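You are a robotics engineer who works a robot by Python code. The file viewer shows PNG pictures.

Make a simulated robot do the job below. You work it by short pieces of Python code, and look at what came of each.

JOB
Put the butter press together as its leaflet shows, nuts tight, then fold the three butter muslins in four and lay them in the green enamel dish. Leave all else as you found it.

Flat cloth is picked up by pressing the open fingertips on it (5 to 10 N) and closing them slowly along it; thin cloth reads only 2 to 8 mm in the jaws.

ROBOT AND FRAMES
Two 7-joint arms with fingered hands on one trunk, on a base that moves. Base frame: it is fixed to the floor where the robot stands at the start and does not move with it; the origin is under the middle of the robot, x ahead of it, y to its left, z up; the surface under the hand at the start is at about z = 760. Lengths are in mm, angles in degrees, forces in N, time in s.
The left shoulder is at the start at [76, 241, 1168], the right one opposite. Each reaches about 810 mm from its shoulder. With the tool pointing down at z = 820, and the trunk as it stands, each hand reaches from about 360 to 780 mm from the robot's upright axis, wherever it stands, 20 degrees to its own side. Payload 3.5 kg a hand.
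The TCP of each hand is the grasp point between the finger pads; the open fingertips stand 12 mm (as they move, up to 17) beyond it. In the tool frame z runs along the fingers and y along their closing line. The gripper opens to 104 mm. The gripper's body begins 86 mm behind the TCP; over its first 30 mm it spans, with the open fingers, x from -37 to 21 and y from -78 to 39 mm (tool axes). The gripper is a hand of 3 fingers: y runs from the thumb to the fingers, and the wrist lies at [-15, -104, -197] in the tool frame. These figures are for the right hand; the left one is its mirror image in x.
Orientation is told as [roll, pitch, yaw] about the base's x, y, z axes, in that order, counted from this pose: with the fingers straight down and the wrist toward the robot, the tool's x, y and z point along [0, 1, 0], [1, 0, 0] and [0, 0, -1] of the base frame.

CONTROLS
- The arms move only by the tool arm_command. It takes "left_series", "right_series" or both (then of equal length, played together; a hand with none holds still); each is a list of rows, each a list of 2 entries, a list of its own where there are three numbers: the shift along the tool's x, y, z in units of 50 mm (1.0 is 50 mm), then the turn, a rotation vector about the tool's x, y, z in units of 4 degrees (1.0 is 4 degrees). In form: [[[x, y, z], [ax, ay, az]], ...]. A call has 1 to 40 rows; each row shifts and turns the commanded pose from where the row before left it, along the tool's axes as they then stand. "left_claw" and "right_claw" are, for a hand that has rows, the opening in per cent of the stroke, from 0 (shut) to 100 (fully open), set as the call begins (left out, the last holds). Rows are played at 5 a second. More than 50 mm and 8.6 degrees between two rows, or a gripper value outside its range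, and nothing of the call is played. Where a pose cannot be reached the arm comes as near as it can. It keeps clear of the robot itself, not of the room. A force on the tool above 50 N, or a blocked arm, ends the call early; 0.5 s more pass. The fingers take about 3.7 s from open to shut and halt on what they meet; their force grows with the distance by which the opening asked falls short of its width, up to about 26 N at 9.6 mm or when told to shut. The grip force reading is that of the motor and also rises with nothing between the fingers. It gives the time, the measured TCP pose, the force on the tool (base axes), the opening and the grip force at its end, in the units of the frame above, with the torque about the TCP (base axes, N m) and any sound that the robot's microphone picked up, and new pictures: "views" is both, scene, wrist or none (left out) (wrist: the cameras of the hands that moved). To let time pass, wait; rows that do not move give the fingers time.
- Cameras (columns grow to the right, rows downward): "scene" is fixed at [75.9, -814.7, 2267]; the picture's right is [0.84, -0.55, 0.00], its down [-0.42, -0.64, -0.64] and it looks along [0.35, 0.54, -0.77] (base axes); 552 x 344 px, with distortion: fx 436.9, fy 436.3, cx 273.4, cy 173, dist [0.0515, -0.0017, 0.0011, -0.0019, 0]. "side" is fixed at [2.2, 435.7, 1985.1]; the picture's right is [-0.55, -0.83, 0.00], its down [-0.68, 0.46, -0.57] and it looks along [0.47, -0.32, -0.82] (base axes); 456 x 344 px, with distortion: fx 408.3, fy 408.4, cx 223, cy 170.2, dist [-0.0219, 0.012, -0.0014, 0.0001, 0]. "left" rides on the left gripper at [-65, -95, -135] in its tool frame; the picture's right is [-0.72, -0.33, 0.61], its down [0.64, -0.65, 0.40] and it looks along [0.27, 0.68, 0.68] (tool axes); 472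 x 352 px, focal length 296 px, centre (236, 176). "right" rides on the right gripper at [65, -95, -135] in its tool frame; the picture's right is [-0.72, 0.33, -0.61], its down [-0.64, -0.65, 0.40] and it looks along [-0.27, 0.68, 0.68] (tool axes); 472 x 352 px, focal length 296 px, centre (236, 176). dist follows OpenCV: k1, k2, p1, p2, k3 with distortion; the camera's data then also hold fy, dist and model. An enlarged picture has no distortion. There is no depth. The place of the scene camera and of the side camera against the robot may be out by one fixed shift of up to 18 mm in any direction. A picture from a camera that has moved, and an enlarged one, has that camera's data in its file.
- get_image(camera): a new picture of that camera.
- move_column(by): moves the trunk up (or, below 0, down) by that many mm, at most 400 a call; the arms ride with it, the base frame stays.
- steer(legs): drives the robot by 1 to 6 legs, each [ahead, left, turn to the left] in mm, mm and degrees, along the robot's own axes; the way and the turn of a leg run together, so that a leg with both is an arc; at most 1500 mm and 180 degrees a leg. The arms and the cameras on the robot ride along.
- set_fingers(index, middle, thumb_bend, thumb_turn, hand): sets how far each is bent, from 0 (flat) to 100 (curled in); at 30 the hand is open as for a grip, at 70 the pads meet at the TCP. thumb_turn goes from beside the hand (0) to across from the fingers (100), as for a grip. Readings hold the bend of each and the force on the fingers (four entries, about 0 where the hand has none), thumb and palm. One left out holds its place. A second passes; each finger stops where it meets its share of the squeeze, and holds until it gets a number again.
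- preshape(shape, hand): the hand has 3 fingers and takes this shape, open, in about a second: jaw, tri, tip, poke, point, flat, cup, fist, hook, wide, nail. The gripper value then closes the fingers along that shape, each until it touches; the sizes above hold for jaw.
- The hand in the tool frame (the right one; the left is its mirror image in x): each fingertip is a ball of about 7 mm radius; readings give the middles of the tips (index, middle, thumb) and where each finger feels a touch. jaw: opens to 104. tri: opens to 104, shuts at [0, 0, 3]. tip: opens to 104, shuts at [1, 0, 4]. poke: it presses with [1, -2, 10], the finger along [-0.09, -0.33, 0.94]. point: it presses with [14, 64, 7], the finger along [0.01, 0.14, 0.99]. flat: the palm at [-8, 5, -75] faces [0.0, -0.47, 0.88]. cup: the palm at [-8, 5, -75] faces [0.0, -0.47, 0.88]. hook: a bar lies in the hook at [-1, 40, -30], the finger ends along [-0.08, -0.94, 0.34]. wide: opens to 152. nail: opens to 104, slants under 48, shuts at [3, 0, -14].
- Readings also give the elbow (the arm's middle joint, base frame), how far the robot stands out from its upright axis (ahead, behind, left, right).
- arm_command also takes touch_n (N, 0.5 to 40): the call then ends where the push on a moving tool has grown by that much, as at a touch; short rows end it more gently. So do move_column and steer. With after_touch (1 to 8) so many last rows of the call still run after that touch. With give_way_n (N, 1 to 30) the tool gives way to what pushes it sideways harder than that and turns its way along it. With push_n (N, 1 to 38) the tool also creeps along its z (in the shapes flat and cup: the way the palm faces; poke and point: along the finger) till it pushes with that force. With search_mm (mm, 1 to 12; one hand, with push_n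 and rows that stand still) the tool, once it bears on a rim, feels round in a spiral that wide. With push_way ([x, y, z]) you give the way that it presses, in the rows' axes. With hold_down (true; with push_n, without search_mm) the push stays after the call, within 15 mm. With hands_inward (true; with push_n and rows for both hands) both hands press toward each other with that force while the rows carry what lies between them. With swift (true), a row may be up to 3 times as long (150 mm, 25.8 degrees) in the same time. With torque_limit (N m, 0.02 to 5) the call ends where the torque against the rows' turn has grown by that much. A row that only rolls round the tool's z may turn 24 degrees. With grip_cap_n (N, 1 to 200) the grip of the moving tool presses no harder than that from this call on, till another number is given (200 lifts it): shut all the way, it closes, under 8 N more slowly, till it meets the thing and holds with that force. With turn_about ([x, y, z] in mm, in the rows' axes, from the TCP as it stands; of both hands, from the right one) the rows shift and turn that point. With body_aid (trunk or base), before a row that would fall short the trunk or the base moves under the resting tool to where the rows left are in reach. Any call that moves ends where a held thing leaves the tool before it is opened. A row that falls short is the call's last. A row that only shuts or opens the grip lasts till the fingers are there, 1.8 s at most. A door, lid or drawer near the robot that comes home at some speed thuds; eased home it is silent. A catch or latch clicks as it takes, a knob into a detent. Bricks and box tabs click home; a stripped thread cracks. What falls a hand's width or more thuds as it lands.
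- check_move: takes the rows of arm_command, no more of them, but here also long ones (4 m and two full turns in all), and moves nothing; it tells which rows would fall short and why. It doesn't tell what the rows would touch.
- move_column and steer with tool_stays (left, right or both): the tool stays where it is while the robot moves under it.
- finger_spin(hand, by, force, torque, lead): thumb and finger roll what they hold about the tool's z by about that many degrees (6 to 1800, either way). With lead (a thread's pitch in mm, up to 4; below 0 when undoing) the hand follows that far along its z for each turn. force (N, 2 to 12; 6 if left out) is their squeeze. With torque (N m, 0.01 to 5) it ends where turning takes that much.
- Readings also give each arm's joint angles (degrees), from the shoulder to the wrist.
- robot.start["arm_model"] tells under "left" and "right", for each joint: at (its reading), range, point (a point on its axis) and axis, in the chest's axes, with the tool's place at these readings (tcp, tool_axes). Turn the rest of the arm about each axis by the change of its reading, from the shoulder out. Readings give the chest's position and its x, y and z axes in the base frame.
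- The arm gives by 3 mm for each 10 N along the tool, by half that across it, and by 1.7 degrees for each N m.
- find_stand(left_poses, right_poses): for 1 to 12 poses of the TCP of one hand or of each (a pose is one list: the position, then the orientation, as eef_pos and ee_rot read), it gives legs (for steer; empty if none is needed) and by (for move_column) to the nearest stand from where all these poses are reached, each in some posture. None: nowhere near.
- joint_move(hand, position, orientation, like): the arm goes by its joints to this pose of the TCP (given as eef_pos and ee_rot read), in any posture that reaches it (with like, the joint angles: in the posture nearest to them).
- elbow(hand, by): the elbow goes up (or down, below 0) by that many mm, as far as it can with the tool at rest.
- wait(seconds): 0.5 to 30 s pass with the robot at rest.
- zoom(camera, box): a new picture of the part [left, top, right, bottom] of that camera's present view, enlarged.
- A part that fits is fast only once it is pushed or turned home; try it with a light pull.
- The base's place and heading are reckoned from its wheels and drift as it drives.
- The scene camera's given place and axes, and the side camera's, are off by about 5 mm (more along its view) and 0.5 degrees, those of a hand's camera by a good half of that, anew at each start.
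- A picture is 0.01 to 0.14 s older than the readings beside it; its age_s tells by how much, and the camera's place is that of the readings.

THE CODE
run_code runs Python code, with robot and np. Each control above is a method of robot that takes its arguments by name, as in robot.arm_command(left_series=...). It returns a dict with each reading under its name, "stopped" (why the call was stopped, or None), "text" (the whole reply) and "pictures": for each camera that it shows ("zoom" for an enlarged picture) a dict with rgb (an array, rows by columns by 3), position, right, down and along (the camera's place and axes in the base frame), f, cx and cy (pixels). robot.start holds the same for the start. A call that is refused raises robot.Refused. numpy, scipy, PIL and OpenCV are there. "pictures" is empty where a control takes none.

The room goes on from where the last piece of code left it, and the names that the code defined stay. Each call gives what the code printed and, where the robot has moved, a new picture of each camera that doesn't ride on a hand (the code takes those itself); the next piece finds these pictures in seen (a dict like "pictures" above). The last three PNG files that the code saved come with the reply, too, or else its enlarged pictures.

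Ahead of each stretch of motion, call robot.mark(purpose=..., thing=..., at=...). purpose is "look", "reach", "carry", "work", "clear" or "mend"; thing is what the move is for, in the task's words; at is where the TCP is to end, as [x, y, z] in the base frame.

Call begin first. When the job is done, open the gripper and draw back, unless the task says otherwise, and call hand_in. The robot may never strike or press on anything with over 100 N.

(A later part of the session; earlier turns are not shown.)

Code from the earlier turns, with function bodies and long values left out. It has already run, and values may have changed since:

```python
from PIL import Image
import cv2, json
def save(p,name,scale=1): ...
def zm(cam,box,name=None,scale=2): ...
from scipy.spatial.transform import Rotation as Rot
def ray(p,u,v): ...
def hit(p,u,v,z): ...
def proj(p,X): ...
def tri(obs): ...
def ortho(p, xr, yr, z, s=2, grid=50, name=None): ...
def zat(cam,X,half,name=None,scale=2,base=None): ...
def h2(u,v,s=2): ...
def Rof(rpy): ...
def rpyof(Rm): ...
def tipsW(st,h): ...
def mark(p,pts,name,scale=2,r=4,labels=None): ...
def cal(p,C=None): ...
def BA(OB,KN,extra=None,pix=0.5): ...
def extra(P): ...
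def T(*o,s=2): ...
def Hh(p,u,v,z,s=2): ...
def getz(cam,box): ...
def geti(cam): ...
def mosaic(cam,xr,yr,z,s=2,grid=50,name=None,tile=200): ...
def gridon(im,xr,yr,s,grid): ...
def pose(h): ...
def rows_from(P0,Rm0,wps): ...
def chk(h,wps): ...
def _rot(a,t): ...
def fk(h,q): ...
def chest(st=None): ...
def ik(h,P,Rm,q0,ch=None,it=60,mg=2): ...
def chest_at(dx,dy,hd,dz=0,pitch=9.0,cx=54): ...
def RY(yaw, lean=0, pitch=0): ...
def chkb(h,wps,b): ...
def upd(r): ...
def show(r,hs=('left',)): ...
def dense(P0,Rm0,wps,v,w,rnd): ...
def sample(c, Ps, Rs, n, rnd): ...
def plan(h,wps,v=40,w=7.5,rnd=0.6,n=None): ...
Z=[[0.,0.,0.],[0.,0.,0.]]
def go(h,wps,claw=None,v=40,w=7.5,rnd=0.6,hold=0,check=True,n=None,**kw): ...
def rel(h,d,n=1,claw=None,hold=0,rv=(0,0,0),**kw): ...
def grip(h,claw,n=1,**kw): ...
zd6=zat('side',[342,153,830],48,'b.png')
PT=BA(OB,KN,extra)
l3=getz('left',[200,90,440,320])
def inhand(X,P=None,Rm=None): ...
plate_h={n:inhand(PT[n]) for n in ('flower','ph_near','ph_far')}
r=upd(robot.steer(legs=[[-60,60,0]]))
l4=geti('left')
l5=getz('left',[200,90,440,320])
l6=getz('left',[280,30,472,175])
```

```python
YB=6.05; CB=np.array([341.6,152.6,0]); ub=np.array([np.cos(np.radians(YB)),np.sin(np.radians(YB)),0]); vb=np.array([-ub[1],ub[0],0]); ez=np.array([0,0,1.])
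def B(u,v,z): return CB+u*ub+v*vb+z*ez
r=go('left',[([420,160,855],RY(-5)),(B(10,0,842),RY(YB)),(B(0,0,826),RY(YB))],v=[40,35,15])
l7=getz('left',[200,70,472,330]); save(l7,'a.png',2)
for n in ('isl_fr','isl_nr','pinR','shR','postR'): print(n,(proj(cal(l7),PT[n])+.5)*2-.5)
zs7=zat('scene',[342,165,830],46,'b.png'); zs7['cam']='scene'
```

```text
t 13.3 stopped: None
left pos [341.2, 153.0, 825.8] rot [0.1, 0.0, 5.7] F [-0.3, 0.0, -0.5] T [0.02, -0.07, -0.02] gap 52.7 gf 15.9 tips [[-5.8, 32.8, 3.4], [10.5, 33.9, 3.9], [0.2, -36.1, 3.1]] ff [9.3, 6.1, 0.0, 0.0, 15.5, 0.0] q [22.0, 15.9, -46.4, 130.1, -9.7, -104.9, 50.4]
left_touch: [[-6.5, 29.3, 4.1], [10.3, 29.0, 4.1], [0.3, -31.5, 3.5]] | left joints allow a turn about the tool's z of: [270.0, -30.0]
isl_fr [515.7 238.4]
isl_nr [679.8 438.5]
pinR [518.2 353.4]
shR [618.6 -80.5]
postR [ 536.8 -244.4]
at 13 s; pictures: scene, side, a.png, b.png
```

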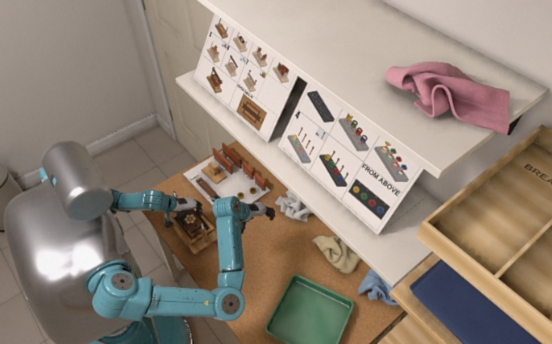

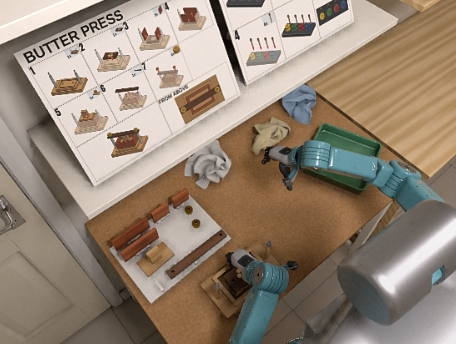

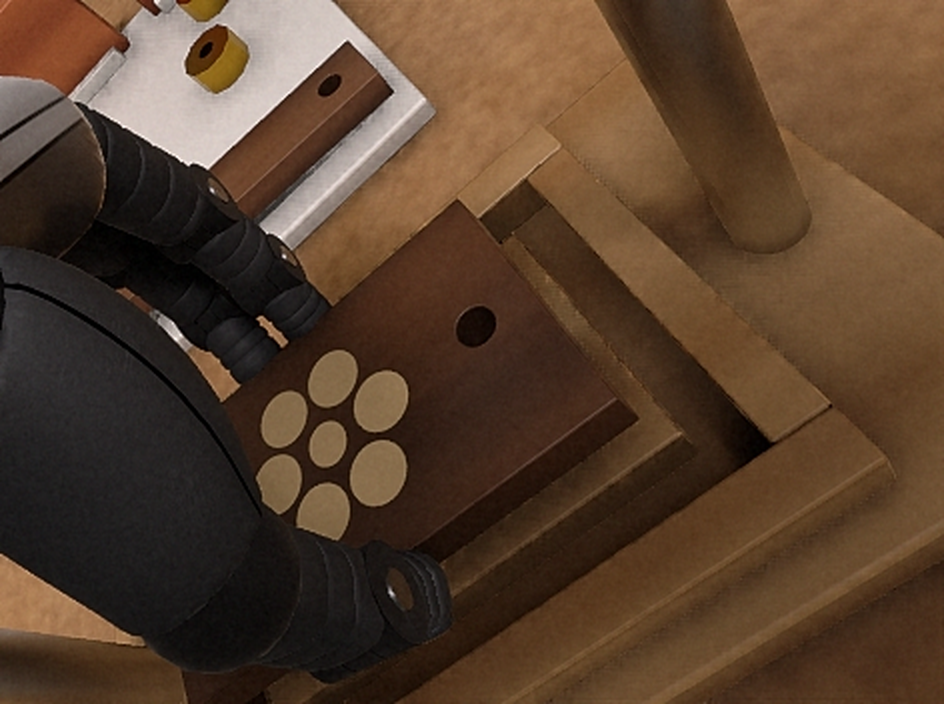

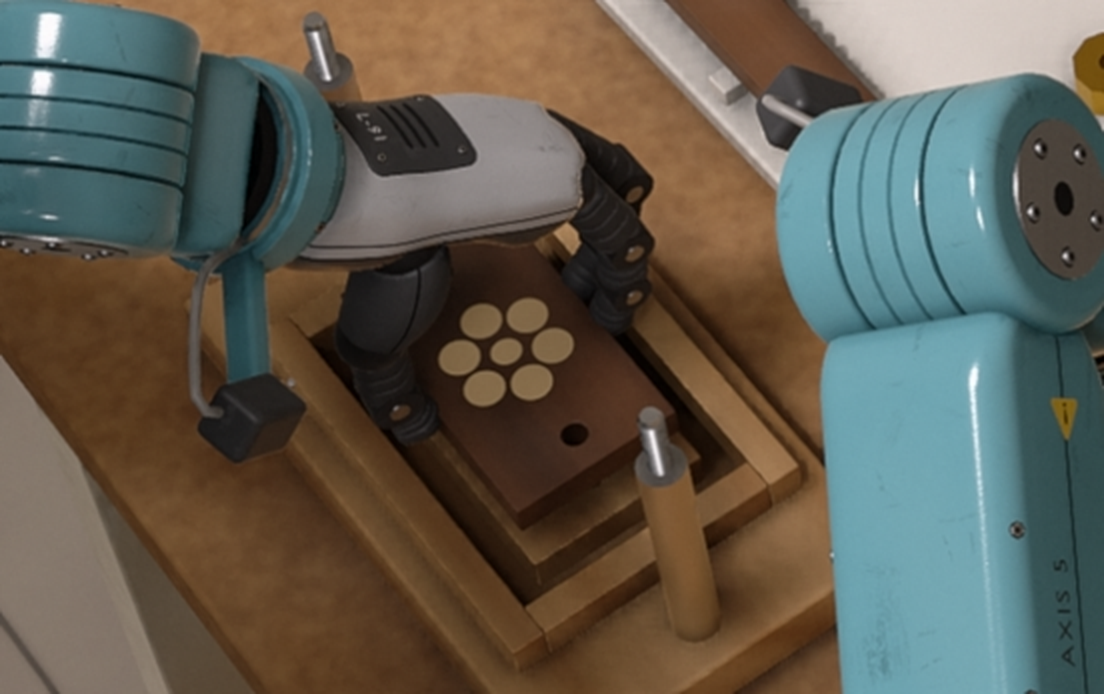

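```python
print('hole',T((l7,476,326),(zs7,574,434)),'flower',T((l7,328,444),(zs7,506,351)))
print('hole@z',Hh(l7,476,326,826.3),Hh(zs7,574,434,826.3),'flower@z',Hh(l7,328,444,826.6),Hh(zs7,506,351,826.6))
print('isl',Hh(l7,513,236,798),Hh(l7,683,432,798),'rim in',Hh(l7,529,180,798),Hh(l7,773,443,798))
print('pins',PT['pinR'],PT['pinL'],'isl',PT['isl_fr'],PT['isl_nr'],'rim',Hh(zd6,559,163,798),Hh(zd6,736,355,798))
P,Rm=pose('left'); print({n:P+Rm@v for n,v in plate_h.items()})
```

```text
hole (array([343.3, 112.8, 827.5]), array([0.1, 0.1])) flower (array([339.4, 152.7, 827.7]), array([0.2, 0.2]))
hole@z [344.1 113.1 826.3] [343.6 113.7 826.3] flower@z [340.  153.1 826.6] [339.6 153.7 826.6]
isl [379.2 101.4 798. ] [316.5  93.7 798. ] rim in [390.8  90.8 798. ] [306.8  81.8 798. ]
pins [346.  112.7 805.7] [337.6 192.6 805.5] isl [378.1 101.2 798.1] [316.   95.  797.2] rim [390.4  91.1 798. ] [306.5  82.4 798. ]
{'flower': array([341.4, 153.4, 826.8]), 'ph_near': array([345.4, 113.6, 826. ]), 'ph_far': array([337.5, 193.2, 826.4])}
at 13 s; pictures: none, as the robot has not moved
```

```python
P,Rm=pose('left')
r=go('left',[([343.6,152.5,820],RY(YB)),([343.6,152.5,806],RY(YB))],v=4,rnd=0,touch_n=4)
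l8=getz('left',[200,70,472,330]); save(l8,'a.png',2)
```

```text
t 15.2 stopped: stopped in row 6 (left hand): the force on the tool changed by as much as was asked; the commanded pose now lies on the row's line, as far along as the tool got
left pos [343.7, 152.7, 809.9] rot [0.1, -0.1, 6.2] F [-0.6, -0.1, 1.0] T [0.04, -0.07, -0.03] gap 52.6 gf 15.9 tips [[-5.8, 32.8, 3.4], [10.5, 33.9, 3.9], [-0.6, -35.3, 2.1]] ff [9.5, 6.3, 0.0, 0.1, 16.1, 0.0] q [20.6, 16.3, -46.7, 127.7, -10.6, -101.5, 51.5]
left_touch: [[-5.6, 29.4, 4.7], [11.2, 28.8, 4.6], [-0.1, -30.8, 3.6]] | left joints allow a turn about the tool's z of: [270.0, -30.0] | stopped in row 6 (left hand): the force on the tool changed by as much as was asked; the commanded pose now lies on the row's line, as far along as the tool got
at 15 s; pictures: scene, side, a.png
```

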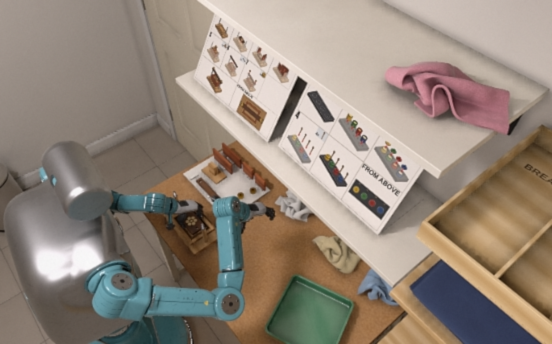

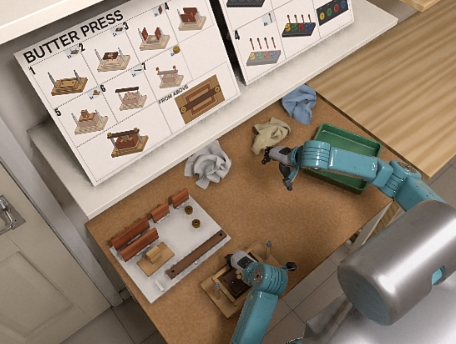

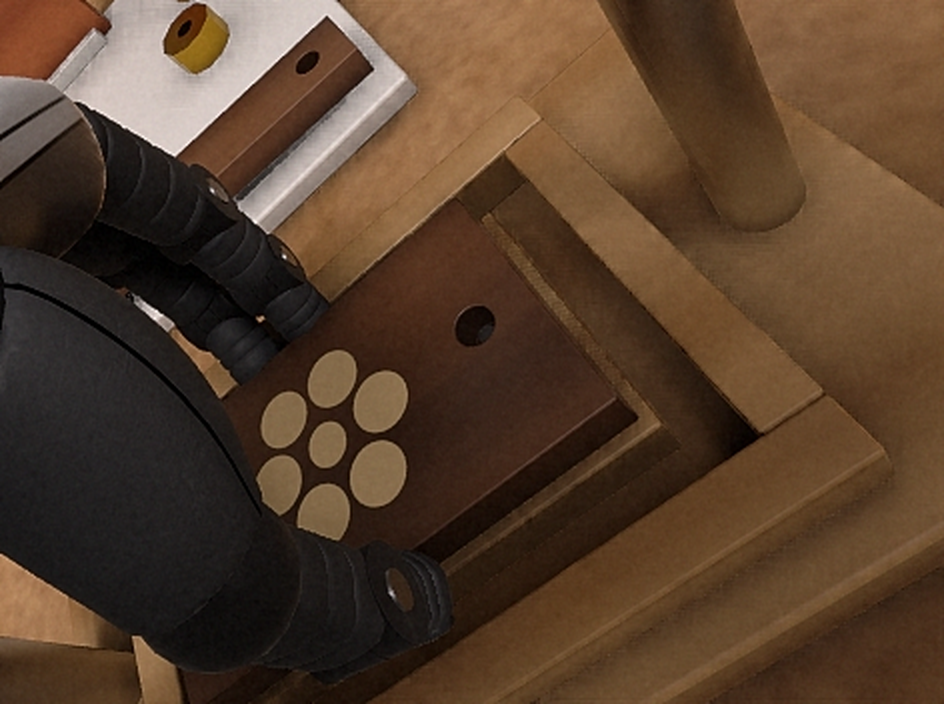

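```python
robot.mark(purpose='work',thing='pattern plate of the butter press',at=[343.7,152.7,809])
r=upd(robot.arm_command(left_series=[Z]*4,push_n=10)); show(r)
l9=getz('left',[300,140,440,260]); save(l9,'a.png',2)
```

```text
t 16.2 stopped: None
left pos [343.9, 152.4, 809.1] rot [0.0, -0.3, 6.2] F [-2.1, 0.8, 9.2] T [0.04, -0.05, -0.04] gap 52.6 gf 16.0 tips [[-5.8, 32.8, 3.4], [10.9, 33.1, 3.8], [0.0, -36.8, 3.4]] ff [9.1, 6.5, 0.0, 0.0, 17.1, 0.0] q [20.5, 16.3, -46.7, 127.5, -10.8, -101.1, 51.6]
left_mean force: [-1.44, 0.43, 6.97] | left_touch: [[-5.7, 29.0, 3.1], [10.5, 29.1, 4.7], [0.2, -31.6, 3.0]] | right_mean force: [0.46, 0.3, -0.51] | left joints allow a turn about the tool's z of: [260.0, -30.0]
at 16 s; pictures: scene, side, a.png
```

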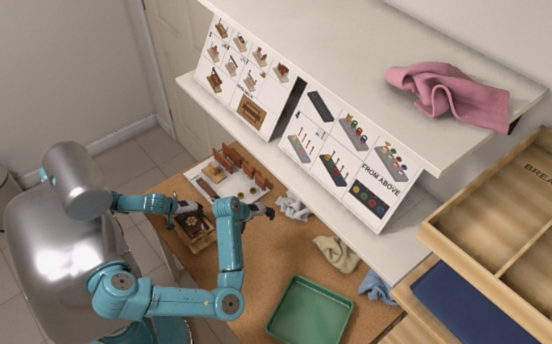

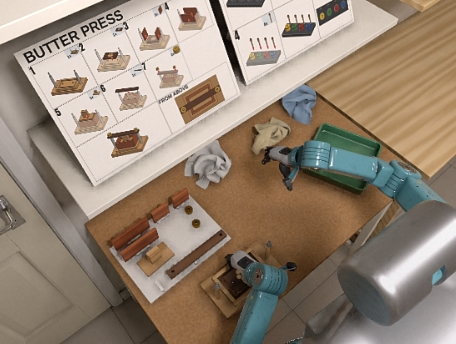

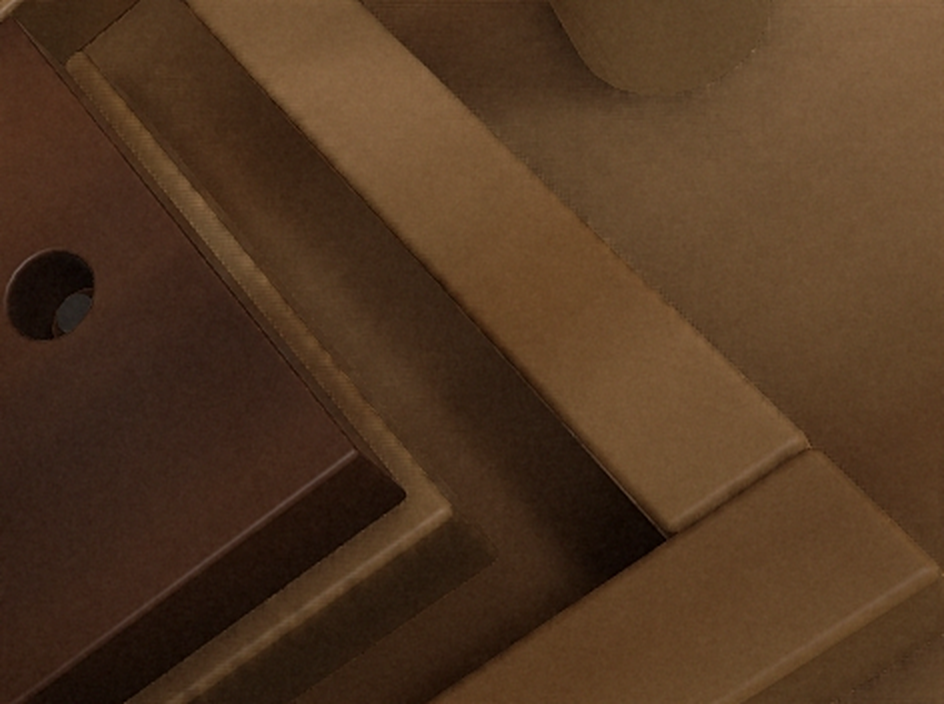

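```python
robot.mark(purpose='clear',thing='pattern plate of the butter press',at=[350,153,850])
r=grip('left',66)
def wall_frame(c,yaw): 
    a=np.radians(yaw); return np.array(c,float),np.array([np.cos(a),np.sin(a),0]),np.array([-np.sin(a),np.cos(a),0])
c1,n1,t1=wall_frame([672.1,174.3,834],8.5)
G1=c1+18*t1-7*ez+np.array([1.5,0,0]); Rw=RY(8.5,25)
r=go('left',[(B(3,0,850),None)],v=25,rnd=.3)
robot.mark(purpose='reach',thing='first short wall of the butter press',at=G1.tolist())
r=go('left',[([420,165,875],RY(7,8)),([620,205,885],Rw),(G1-35*Rw[:,2],Rw)],claw=29,v=[40,45,25])
l10=getz('left',[150,40,420,320]); save(l10,'a.png',2)
zd7=zat('side',[665,230,820],40,'b.png'); zd7['cam']='side'
zs8=zat('scene',[665,200,820],46,'c.png'); zs8['cam']='scene'
```

```text
t 18.2 stopped: None
left pos [343.8, 152.4, 809.9] rot [0.0, -0.2, 6.2] F [-0.2, -0.5, 0.1] T [0.08, -0.04, 0.01] gap 69.3 gf 0.0 tips [[-6.3, 40.7, 3.2], [10.7, 41.0, 4.5], [0.1, -43.3, 3.6]] ff [0.0, 0.0, 0.0, 0.0, 0.0, 0.0] q [20.5, 16.3, -46.7, 127.8, -10.9, -101.4, 51.5]
left_mean force: [-0.3, -0.46, 0.5] | right_mean force: [0.78, 0.3, -0.28] | left joints allow a turn about the tool's z of: [270.0, -30.0]
t 19.3 stopped: None
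left pos [344.3, 153.0, 845.1] rot [0.0, -0.3, 6.2] F [-0.6, -0.2, -0.6] T [0.04, -0.14, -0.01] gap 69.3 gf 0.0 tips [[-6.3, 40.7, 3.2], [10.7, 41.0, 4.5], [0.1, -43.3, 3.6]] ff [0.0, 0.0, 0.0, 0.0, 0.1, 0.2] q [23.7, 14.1, -45.2, 131.6, -9.5, -108.6, 48.8]
left joints allow a turn about the tool's z of: [270.0, -20.0]
t 21.9 stopped: None
left pos [669.0, 207.7, 857.3] rot [-25.1, 0.4, 8.6] F [-0.9, -0.2, -0.4] T [0.01, -0.13, 0.04] gap 30.8 gf 0.0 tips [[-5.7, 21.8, 4.4], [10.9, 22.0, 3.4], [-0.6, -22.6, 2.4]] ff [0.1, 0.0, 0.1, 0.0, 0.1, 0.0] q [63.2, 8.9, -24.2, 49.0, 32.5, -56.0, 27.2]
left joints allow a turn about the tool's z of: [30.0, -40.0]
at 22 s; pictures: scene, side, a.png, b.png, c.png
```

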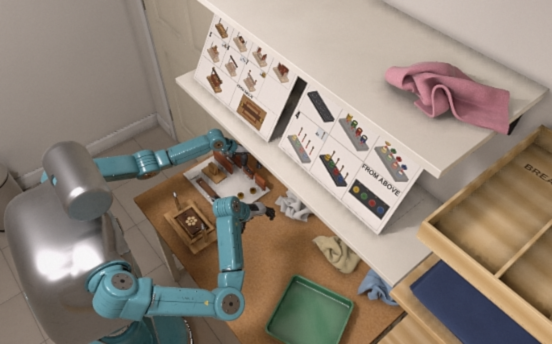

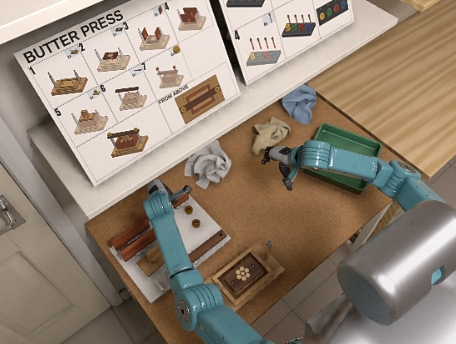

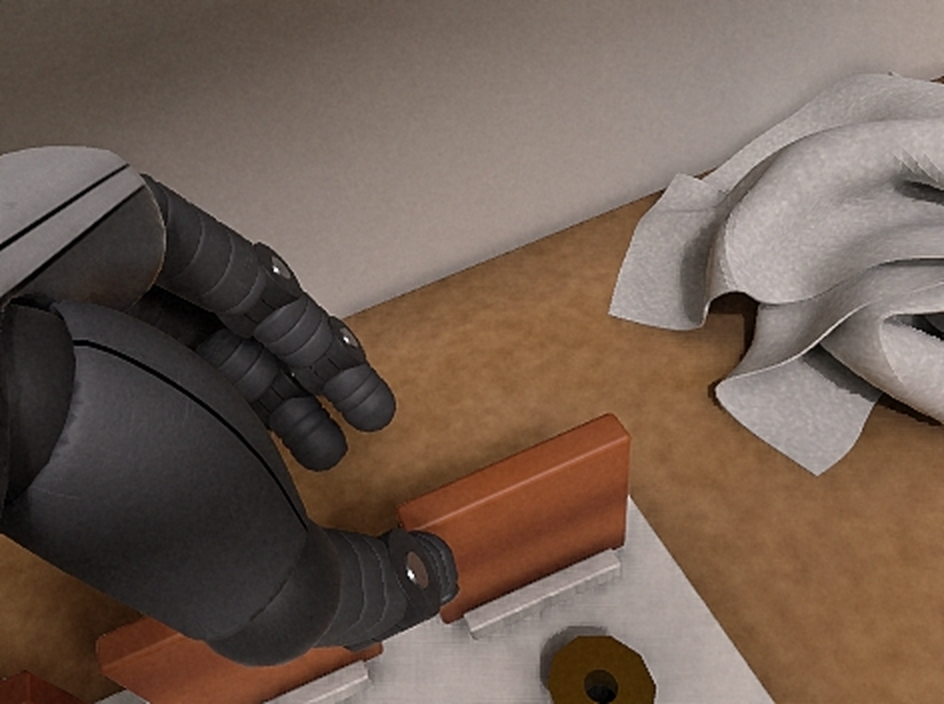

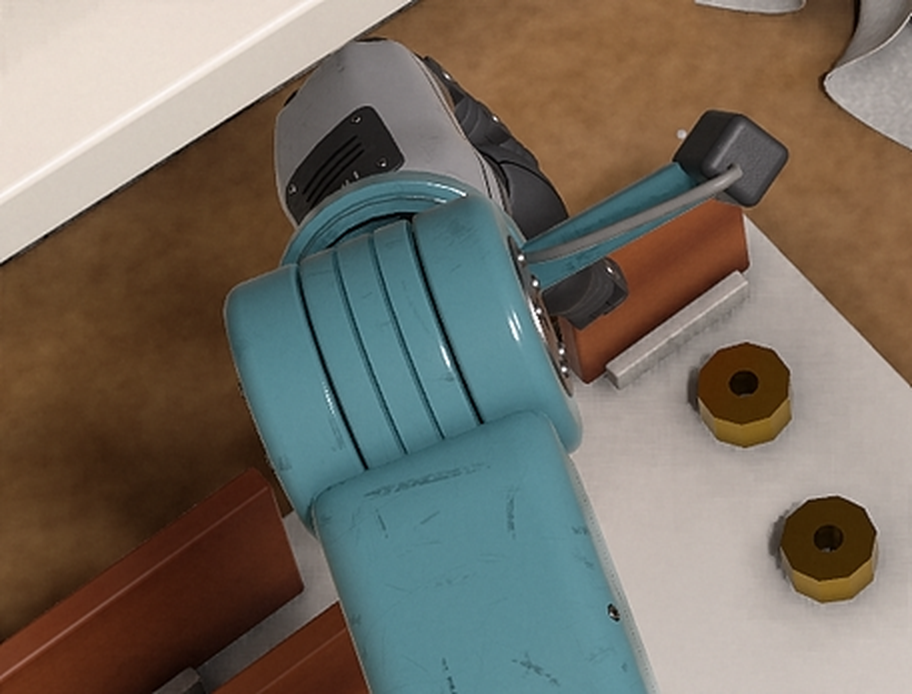

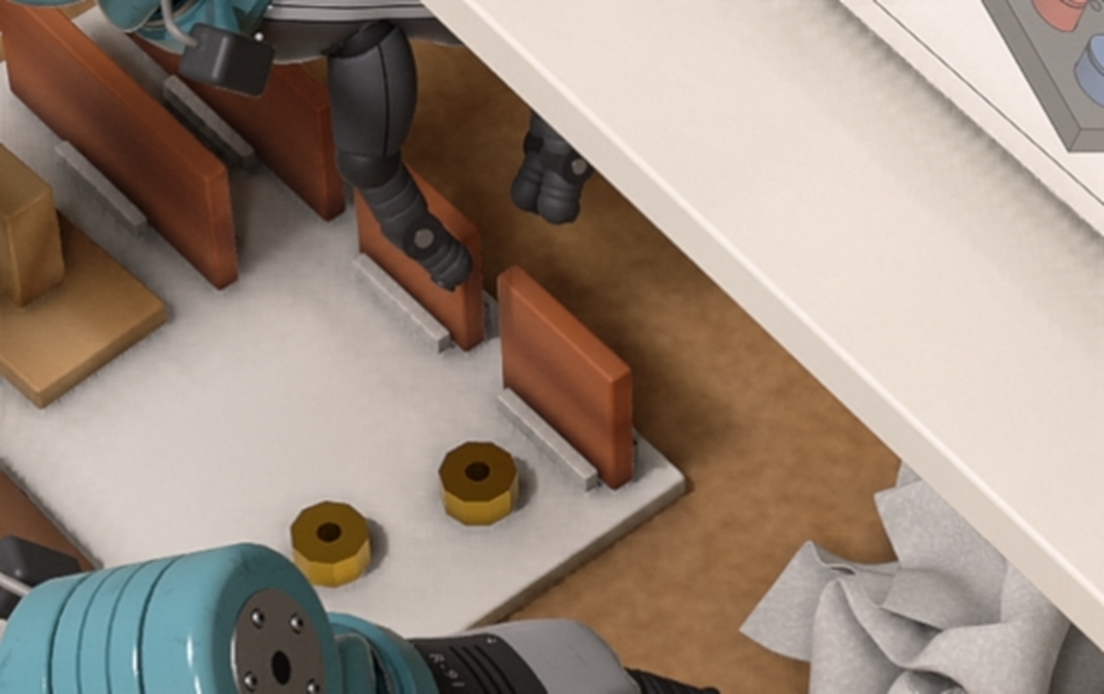

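```python
def boxpts(c,Rb,d): return np.array([c+Rb@(np.array([i,j,k])*np.array(d)/2) for i in(-1,1) for j in(-1,1) for k in(-1,1)])
EDG=[(0,1),(2,3),(4,5),(6,7),(0,2),(1,3),(4,6),(5,7),(0,4),(1,5),(2,6),(3,7)]
def Rz(a): return Rot.from_euler('z',a,degrees=True).as_matrix()
def overlay(p,boxes,name=None,scale=2,gain=1.0,pts=()):
    im=np.array(Image.fromarray(p['rgb']).resize((int(p['rgb'].shape[1]*scale),int(p['rgb'].shape[0]*scale)),Image.LANCZOS))
    if gain!=1: im=(255*(im/255.)**(1/gain)).astype(np.uint8)
    ov=im.copy(); q=cal(p)
    for b in boxes:
        uv=(proj(q,boxpts(*b))+.5)*scale-.5
        for i,j in EDG: cv2.line(ov,tuple(np.round(uv[i]*16).astype(int)),tuple(np.round(uv[j]*16).astype(int)),(0,255,0),1,cv2.LINE_AA,4)
    for X in pts:
        u=(proj(q,X)+.5)*scale-.5; cv2.circle(ov,tuple(np.round(u*16).astype(int)),48,(0,255,255),1,cv2.LINE_AA,4)
    im=cv2.addWeighted(im,.45,ov,.55,0)
    if name: Image.fromarray(im).save(name)
    return im
SW=(10,62,64)
bx=[(c1-32*ez,Rz(8.5),SW),(np.array([662.1,256.9,802]),Rz(8.1),SW)]
l11=getz('left',[255,190,375,300]); overlay(l11,bx,'a.png',pts=[PT['nut_far']])
overlay(zs8,bx,'b.png')
print(Hh(l10,600,686,784.3),Hh(l10,818,476,761),Hh(l10,609,316,760.8),PT['nut_far'],PT['g1'],PT['g2'])
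```

```text
[633.7 168.7 784.3] [682.1  74.5 761. ] [772.2 105.9 760.8] [632.8 168.7 784.3] [681.   74.7 761. ] [771.7 105.5 760.8]
at 22 s; pictures: a.png, b.png
```

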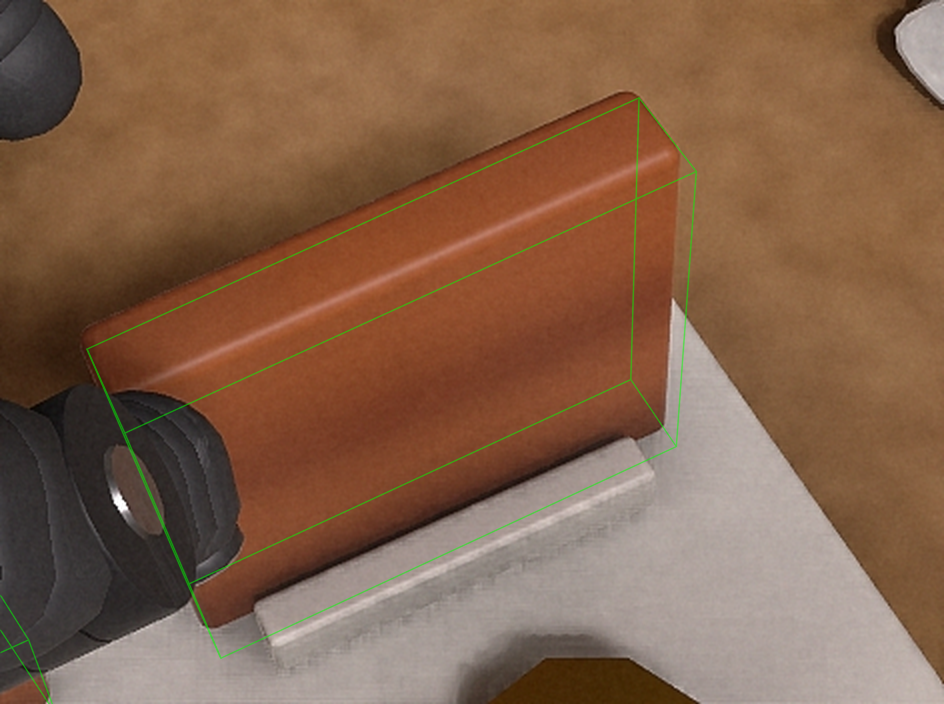

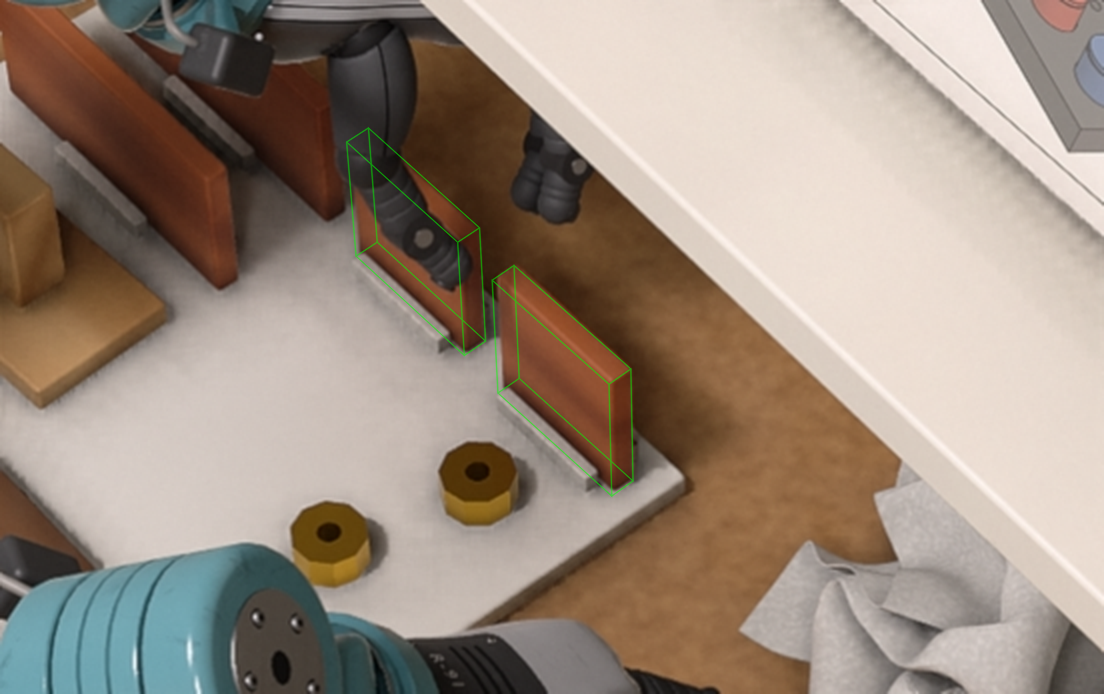

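```python
SW=(9,61,64)
c1,n1,t1=wall_frame([674.3,175.0,834],7.8); Rw=RY(7.8,25)
G1=c1+17*t1-8*ez
r=go('left',[(G1,Rw)],v=12,rnd=.4)
r=grip('left',0,n=2,grip_cap_n=20)
overlay(getz('left',[225,140,375,280]),[(c1-32*ez,Rz(7.8),SW)],'a.png')
```

```text
t 23.3 stopped: None
left pos [672.1, 192.2, 825.7] rot [-24.7, 0.1, 8.0] F [-0.7, -0.3, -0.5] T [0.03, -0.14, 0.07] gap 30.8 gf 0.1 tips [[-5.7, 21.8, 4.4], [10.9, 22.0, 3.4], [-0.6, -22.6, 2.4]] ff [0.0, 0.0, 0.1, 0.0, 0.0, 0.0] q [63.8, 5.7, -24.8, 40.8, 32.0, -49.3, 24.7]
left joints allow a turn about the tool's z of: [20.0, -40.0]
t 25.0 stopped: None
left pos [672.2, 192.3, 825.7] rot [-24.7, 0.1, 8.1] F [-0.9, -0.2, -0.3] T [0.04, -0.16, 0.07] gap 6.8 gf 20.0 tips [[-5.8, 9.8, 4.4], [10.1, 9.4, 3.7], [0.3, -8.4, 2.4]] ff [11.4, 6.0, 0.0, 0.1, 17.2, 0.0] q [63.8, 5.7, -24.8, 40.8, 32.0, -49.3, 24.7]
left_mean force: [-0.77, -0.19, -0.38] | left_touch: [[-6.1, 4.9, 2.4], [10.0, 6.2, 3.5], [0.1, -4.7, 3.4]] | right_mean force: [0.73, 0.55, -0.62] | left joints allow a turn about the tool's z of: [20.0, -40.0]
at 25 s; pictures: scene, side, a.png
```

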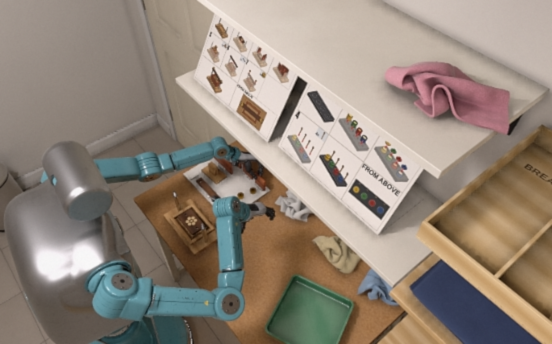

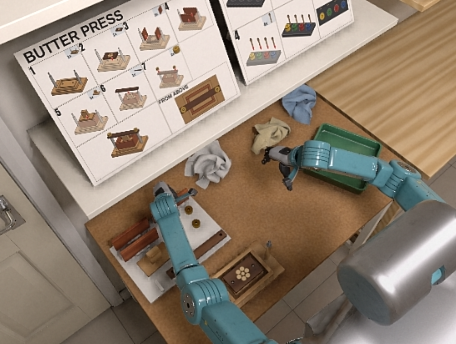

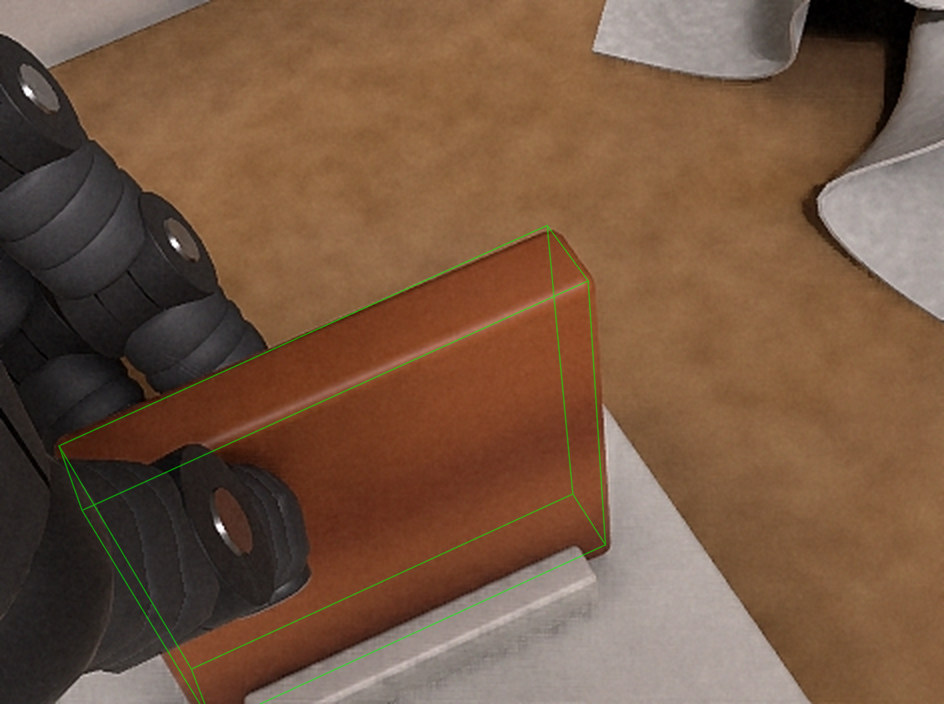

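```python
def attach(c,Rb,h='left'):
    P,Rm=pose(h); return (Rm.T@(np.array(c)-P),Rm.T@Rb)
def held(A,h='left'):
    P,Rm=pose(h); return P+Rm@A[0],Rm@A[1]
def tcp_for(A,c,Rb):
    Rm=Rb@A[1].T; return np.array(c)-Rm@A[0],Rm
OFF=np.array([0.8,-0.3,0])
A=attach(c1-32*ez+[-.3,-.3,0],Rz(7.8))
Pt,Rt=tcp_for(A,B(0,-60,815.5)+OFF,Rz(YB-90))
robot.mark(purpose='carry',thing='first short wall of the butter press',at=Pt.tolist())
P,Rm=pose('left')
r=go('left',[(P+[0,0,18],Rm),(P+[-20,0,48],Rm),([500,125,885],RY(-62,25)),(Pt+55*ub+38*ez,Rt),(Pt+32*ez,Rt)],v=[15,30,40,35,20])
c,Rb=held(A); print(c)
la=getz('left',[225,140,400,310]); overlay(la,[(c,Rb,SW)],'a.png',gain=1.4)
sa=zat('scene',c-10*ez,46); sa['cam']='scene'; overlay(sa,[(c-OFF,Rb,SW)],'b.png',gain=1.3)
da=zat('side',c-10*ez,38); da['cam']='side'; overlay(da,[(c-OFF,Rb,SW)],'c.png',gain=1.3)
```

```text
t 29.3 stopped: None
left pos [365.6, 94.5, 870.4] rot [-24.4, -0.3, -83.8] F [0.4, -0.7, -0.4] T [0.07, 0.06, -0.08] gap 6.1 gf 19.9 tips [[-5.8, 9.8, 4.4], [10.1, 9.4, 3.7], [0.3, -8.4, 2.4]] ff [11.5, 6.3, 0.0, 0.0, 17.8, 0.1] q [51.8, 17.4, -40.9, 88.0, 81.5, -92.6, -26.3]
left_touch: [[-5.9, 5.6, 3.3], [9.3, 4.5, 3.0], [0.2, -5.7, 3.2]] | left joints allow a turn about the tool's z of: [70.0, -130.0]
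[348.1  93.1 846.6]
at 29 s; pictures: scene, side, a.png, b.png, c.png
```

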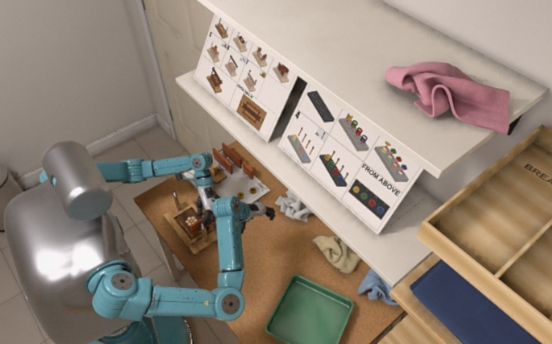

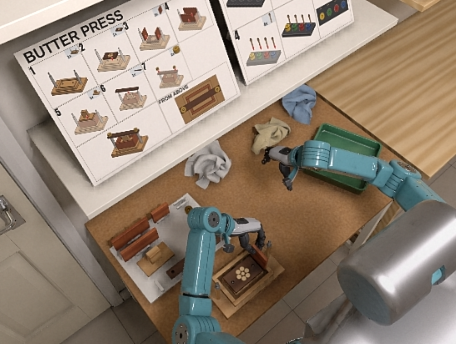

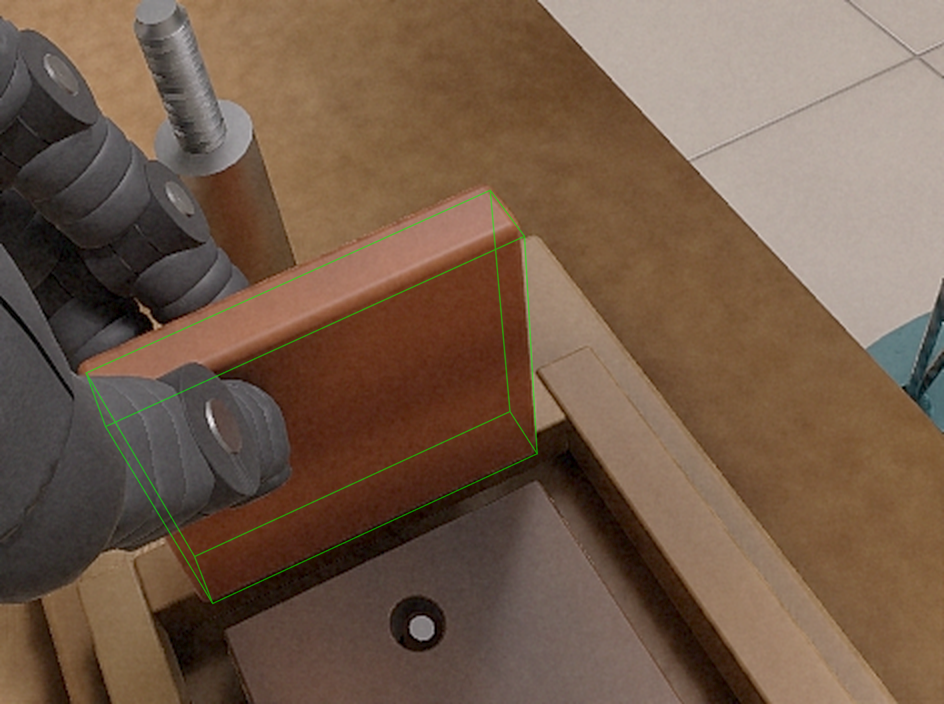

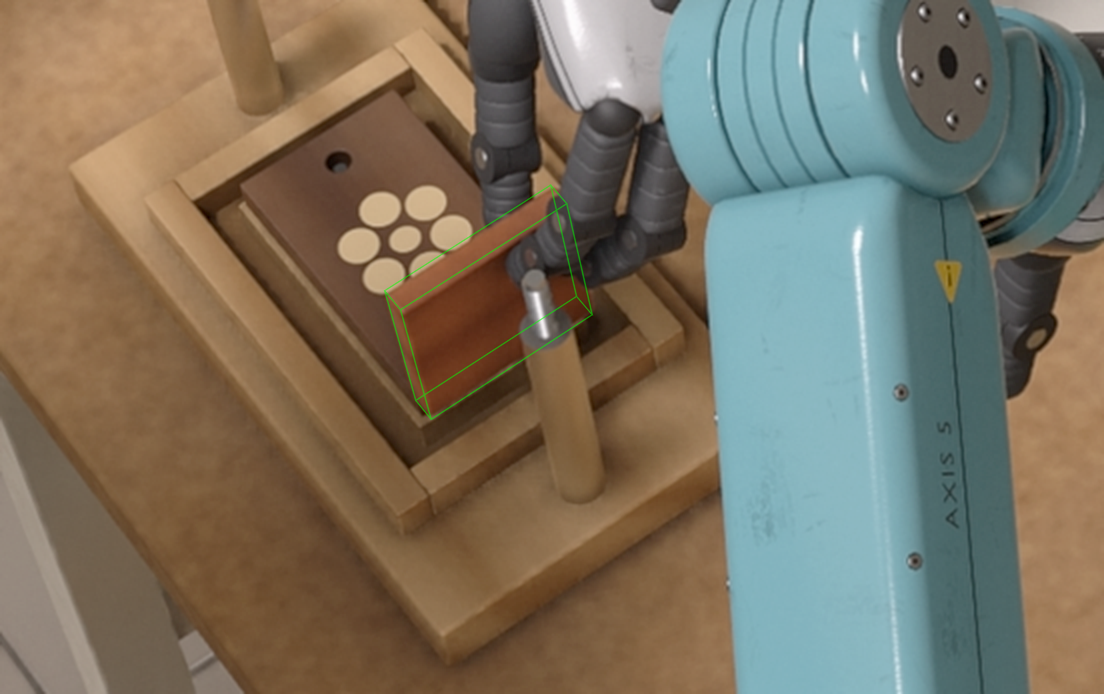

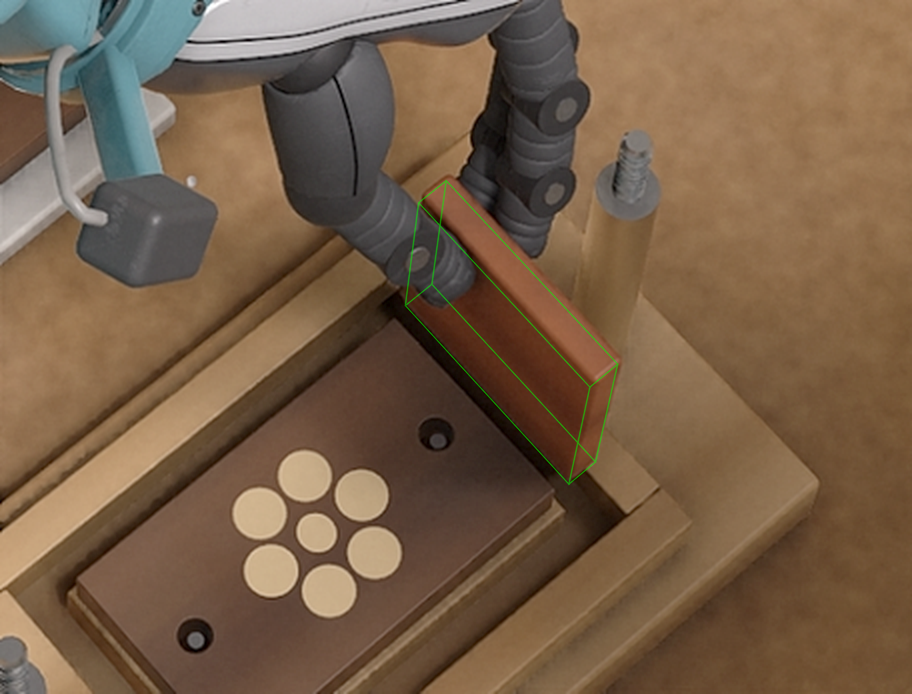

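```python
print('pin by hand cam',Hh(la,421,627,805.6),'stud',Hh(la,204,137,877.3),PT['pinR'],PT['shR'])
print('plate corners',Hh(la,540,481,810),Hh(la,226,631,810))
SW=(9,62,64)
A=attach(c+0.5*ub-0.3*vb,Rb)
Pt,Rt=tcp_for(A,B(0,-60,815.5)+OFF,Rz(YB-90))
r=go('left',[(Pt+20*ez,Rt),(Pt-4*ez,Rt)],v=[5,4],rnd=0,touch_n=4)
c,Rb=held(A); print(c,'bottom',c[2]-32)
da=zat('side',c-10*ez,38); da['cam']='side'; overlay(da,[(c-OFF,Rb,SW)],'c.png',gain=1.3)
```

```text
pin by hand cam [346.4 112.2 805.6] stud [352.6  56.8 877.3] [346.  112.7 805.7] [351.4  56.3 877.8]
plate corners [318.4  97.2 810. ] [377.7 103.9 810. ]
t 31.8 stopped: stopped in row 9 (left hand): the force on the tool changed by as much as was asked; the commanded pose now lies on the row's line, as far along as the tool got
left pos [366.2, 94.0, 839.4] rot [-24.5, 0.3, -83.9] F [0.4, -0.9, 1.6] T [0.09, 0.03, -0.06] gap 6.1 gf 19.8 tips [[-5.8, 9.8, 4.4], [10.1, 9.4, 3.7], [-0.7, -10.0, 3.2]] ff [11.6, 6.4, 0.0, 0.0, 18.0, 0.0] q [50.0, 16.8, -42.3, 84.5, 79.7, -90.4, -30.0]
left_touch: [[-6.2, 4.5, 3.4], [10.0, 5.0, 3.1], [-0.7, -5.2, 3.3]] | left joints allow a turn about the tool's z of: [60.0, -200.0] | stopped in row 9 (left hand): the force on the tool changed by as much as was asked; the commanded pose now lies on the row's line, as far along as the tool got
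[349.1  92.7 815.6] bottom 783.6369910928496
at 32 s; pictures: scene, side, c.png
```

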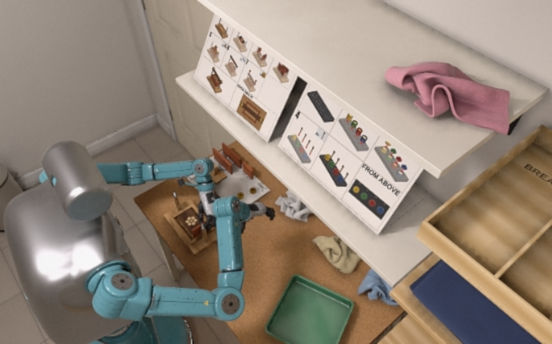

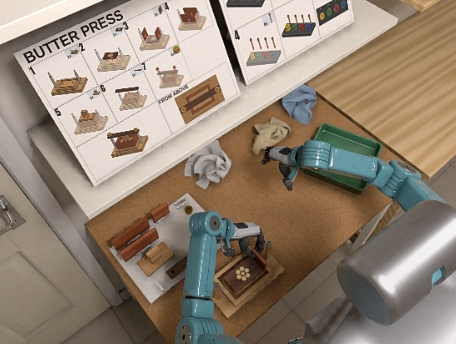

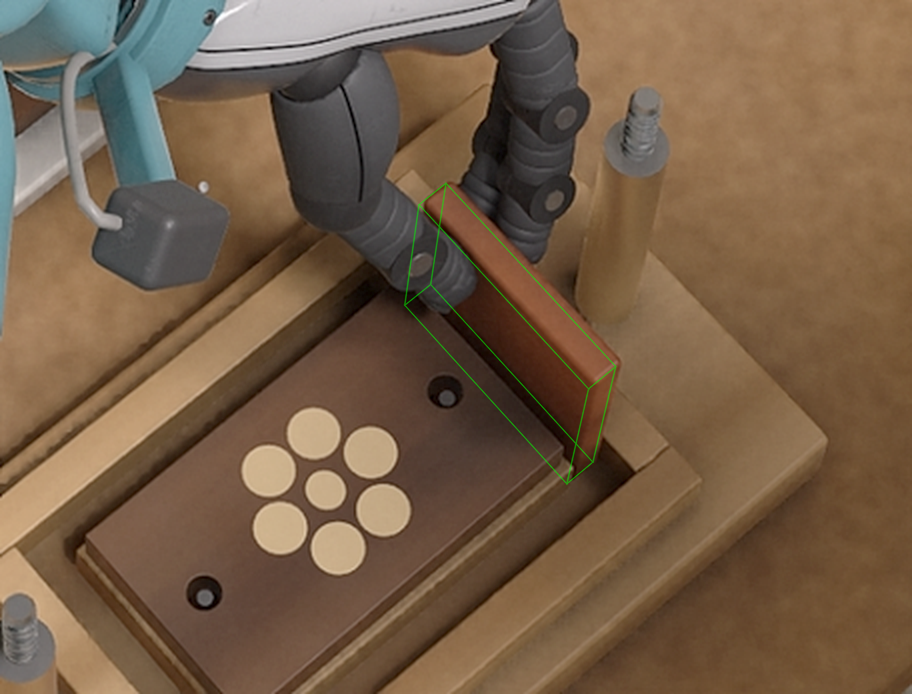

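```python
P,Rm=pose('left')
robot.mark(purpose='clear',thing='first short wall of the butter press',at=(P-30*Rm[:,2]).tolist())
r=grip('left',19)
c2,n2,t2=wall_frame([664.2,257.2,834],7.8); G2=c2+17*t2-8*ez
r=go('left',[(P-30*Rm[:,2]+6*ub,Rm)],v=20,rnd=.3)
robot.mark(purpose='reach',thing='second short wall of the butter press',at=G2.tolist())
r=go('left',[([430,110,885],RY(-78,25)),([600,275,890],Rw),(G2-32*Rw[:,2],Rw)],claw=27,v=[35,45,25])
lb=getz('left',[240,170,390,310]); overlay(lb,[(c2-32*ez,Rz(7.8),SW)],'a.png')
da=zat('side',B(0,-30,810),36); da['cam']='side'; overlay(da,[(B(0,-60,815.5),Rz(YB-90),SW)],'c.png',gain=1.3)
```

```text
t 33.0 stopped: None
left pos [366.1, 94.2, 838.9] rot [-24.6, 0.4, -83.9] F [0.0, -0.8, 0.1] T [0.09, -0.01, -0.05] gap 18.5 gf 0.1 tips [[-5.9, 16.3, 4.2], [11.4, 16.6, 4.7], [0.3, -17.0, 2.9]] ff [0.0, 0.0, 0.1, 0.0, 0.1, 0.1] q [50.0, 16.8, -42.3, 84.5, 79.6, -90.4, -30.0]
left_mean force: [0.38, -0.76, 0.89] | right_mean force: [0.3, -0.3, 0.22] | left joints allow a turn about the tool's z of: [60.0, -200.0]
t 34.1 stopped: None
left pos [384.6, 96.0, 867.0] rot [-24.5, 0.3, -83.9] F [-0.3, -0.5, -1.1] T [-0.03, 0.05, -0.05] gap 18.7 gf 0.1 tips [[-5.9, 16.3, 4.2], [10.5, 17.2, 3.9], [-0.1, -18.7, 2.7]] ff [0.0, 0.0, 0.1, 0.1, 0.0, 0.0] q [54.4, 15.7, -41.2, 81.7, 81.3, -93.1, -29.4]
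left joints allow a turn about the tool's z of: [60.0, -130.0]
t 38.6 stopped: None
left pos [659.2, 288.9, 853.5] rot [-25.1, 0.2, 7.9] F [-0.7, -0.2, -1.2] T [-0.05, -0.18, 0.05] gap 27.7 gf 0.1 tips [[-6.1, 21.5, 4.0], [12.1, 21.0, 3.8], [-0.2, -22.3, 3.1]] ff [0.1, 0.0, 0.1, 0.1, 0.0, 0.0] q [61.9, 19.4, -26.1, 50.9, 44.9, -55.5, 19.7]
left joints allow a turn about the tool's z of: [30.0, -60.0]
at 39 s; pictures: scene, side, a.png, c.png
```

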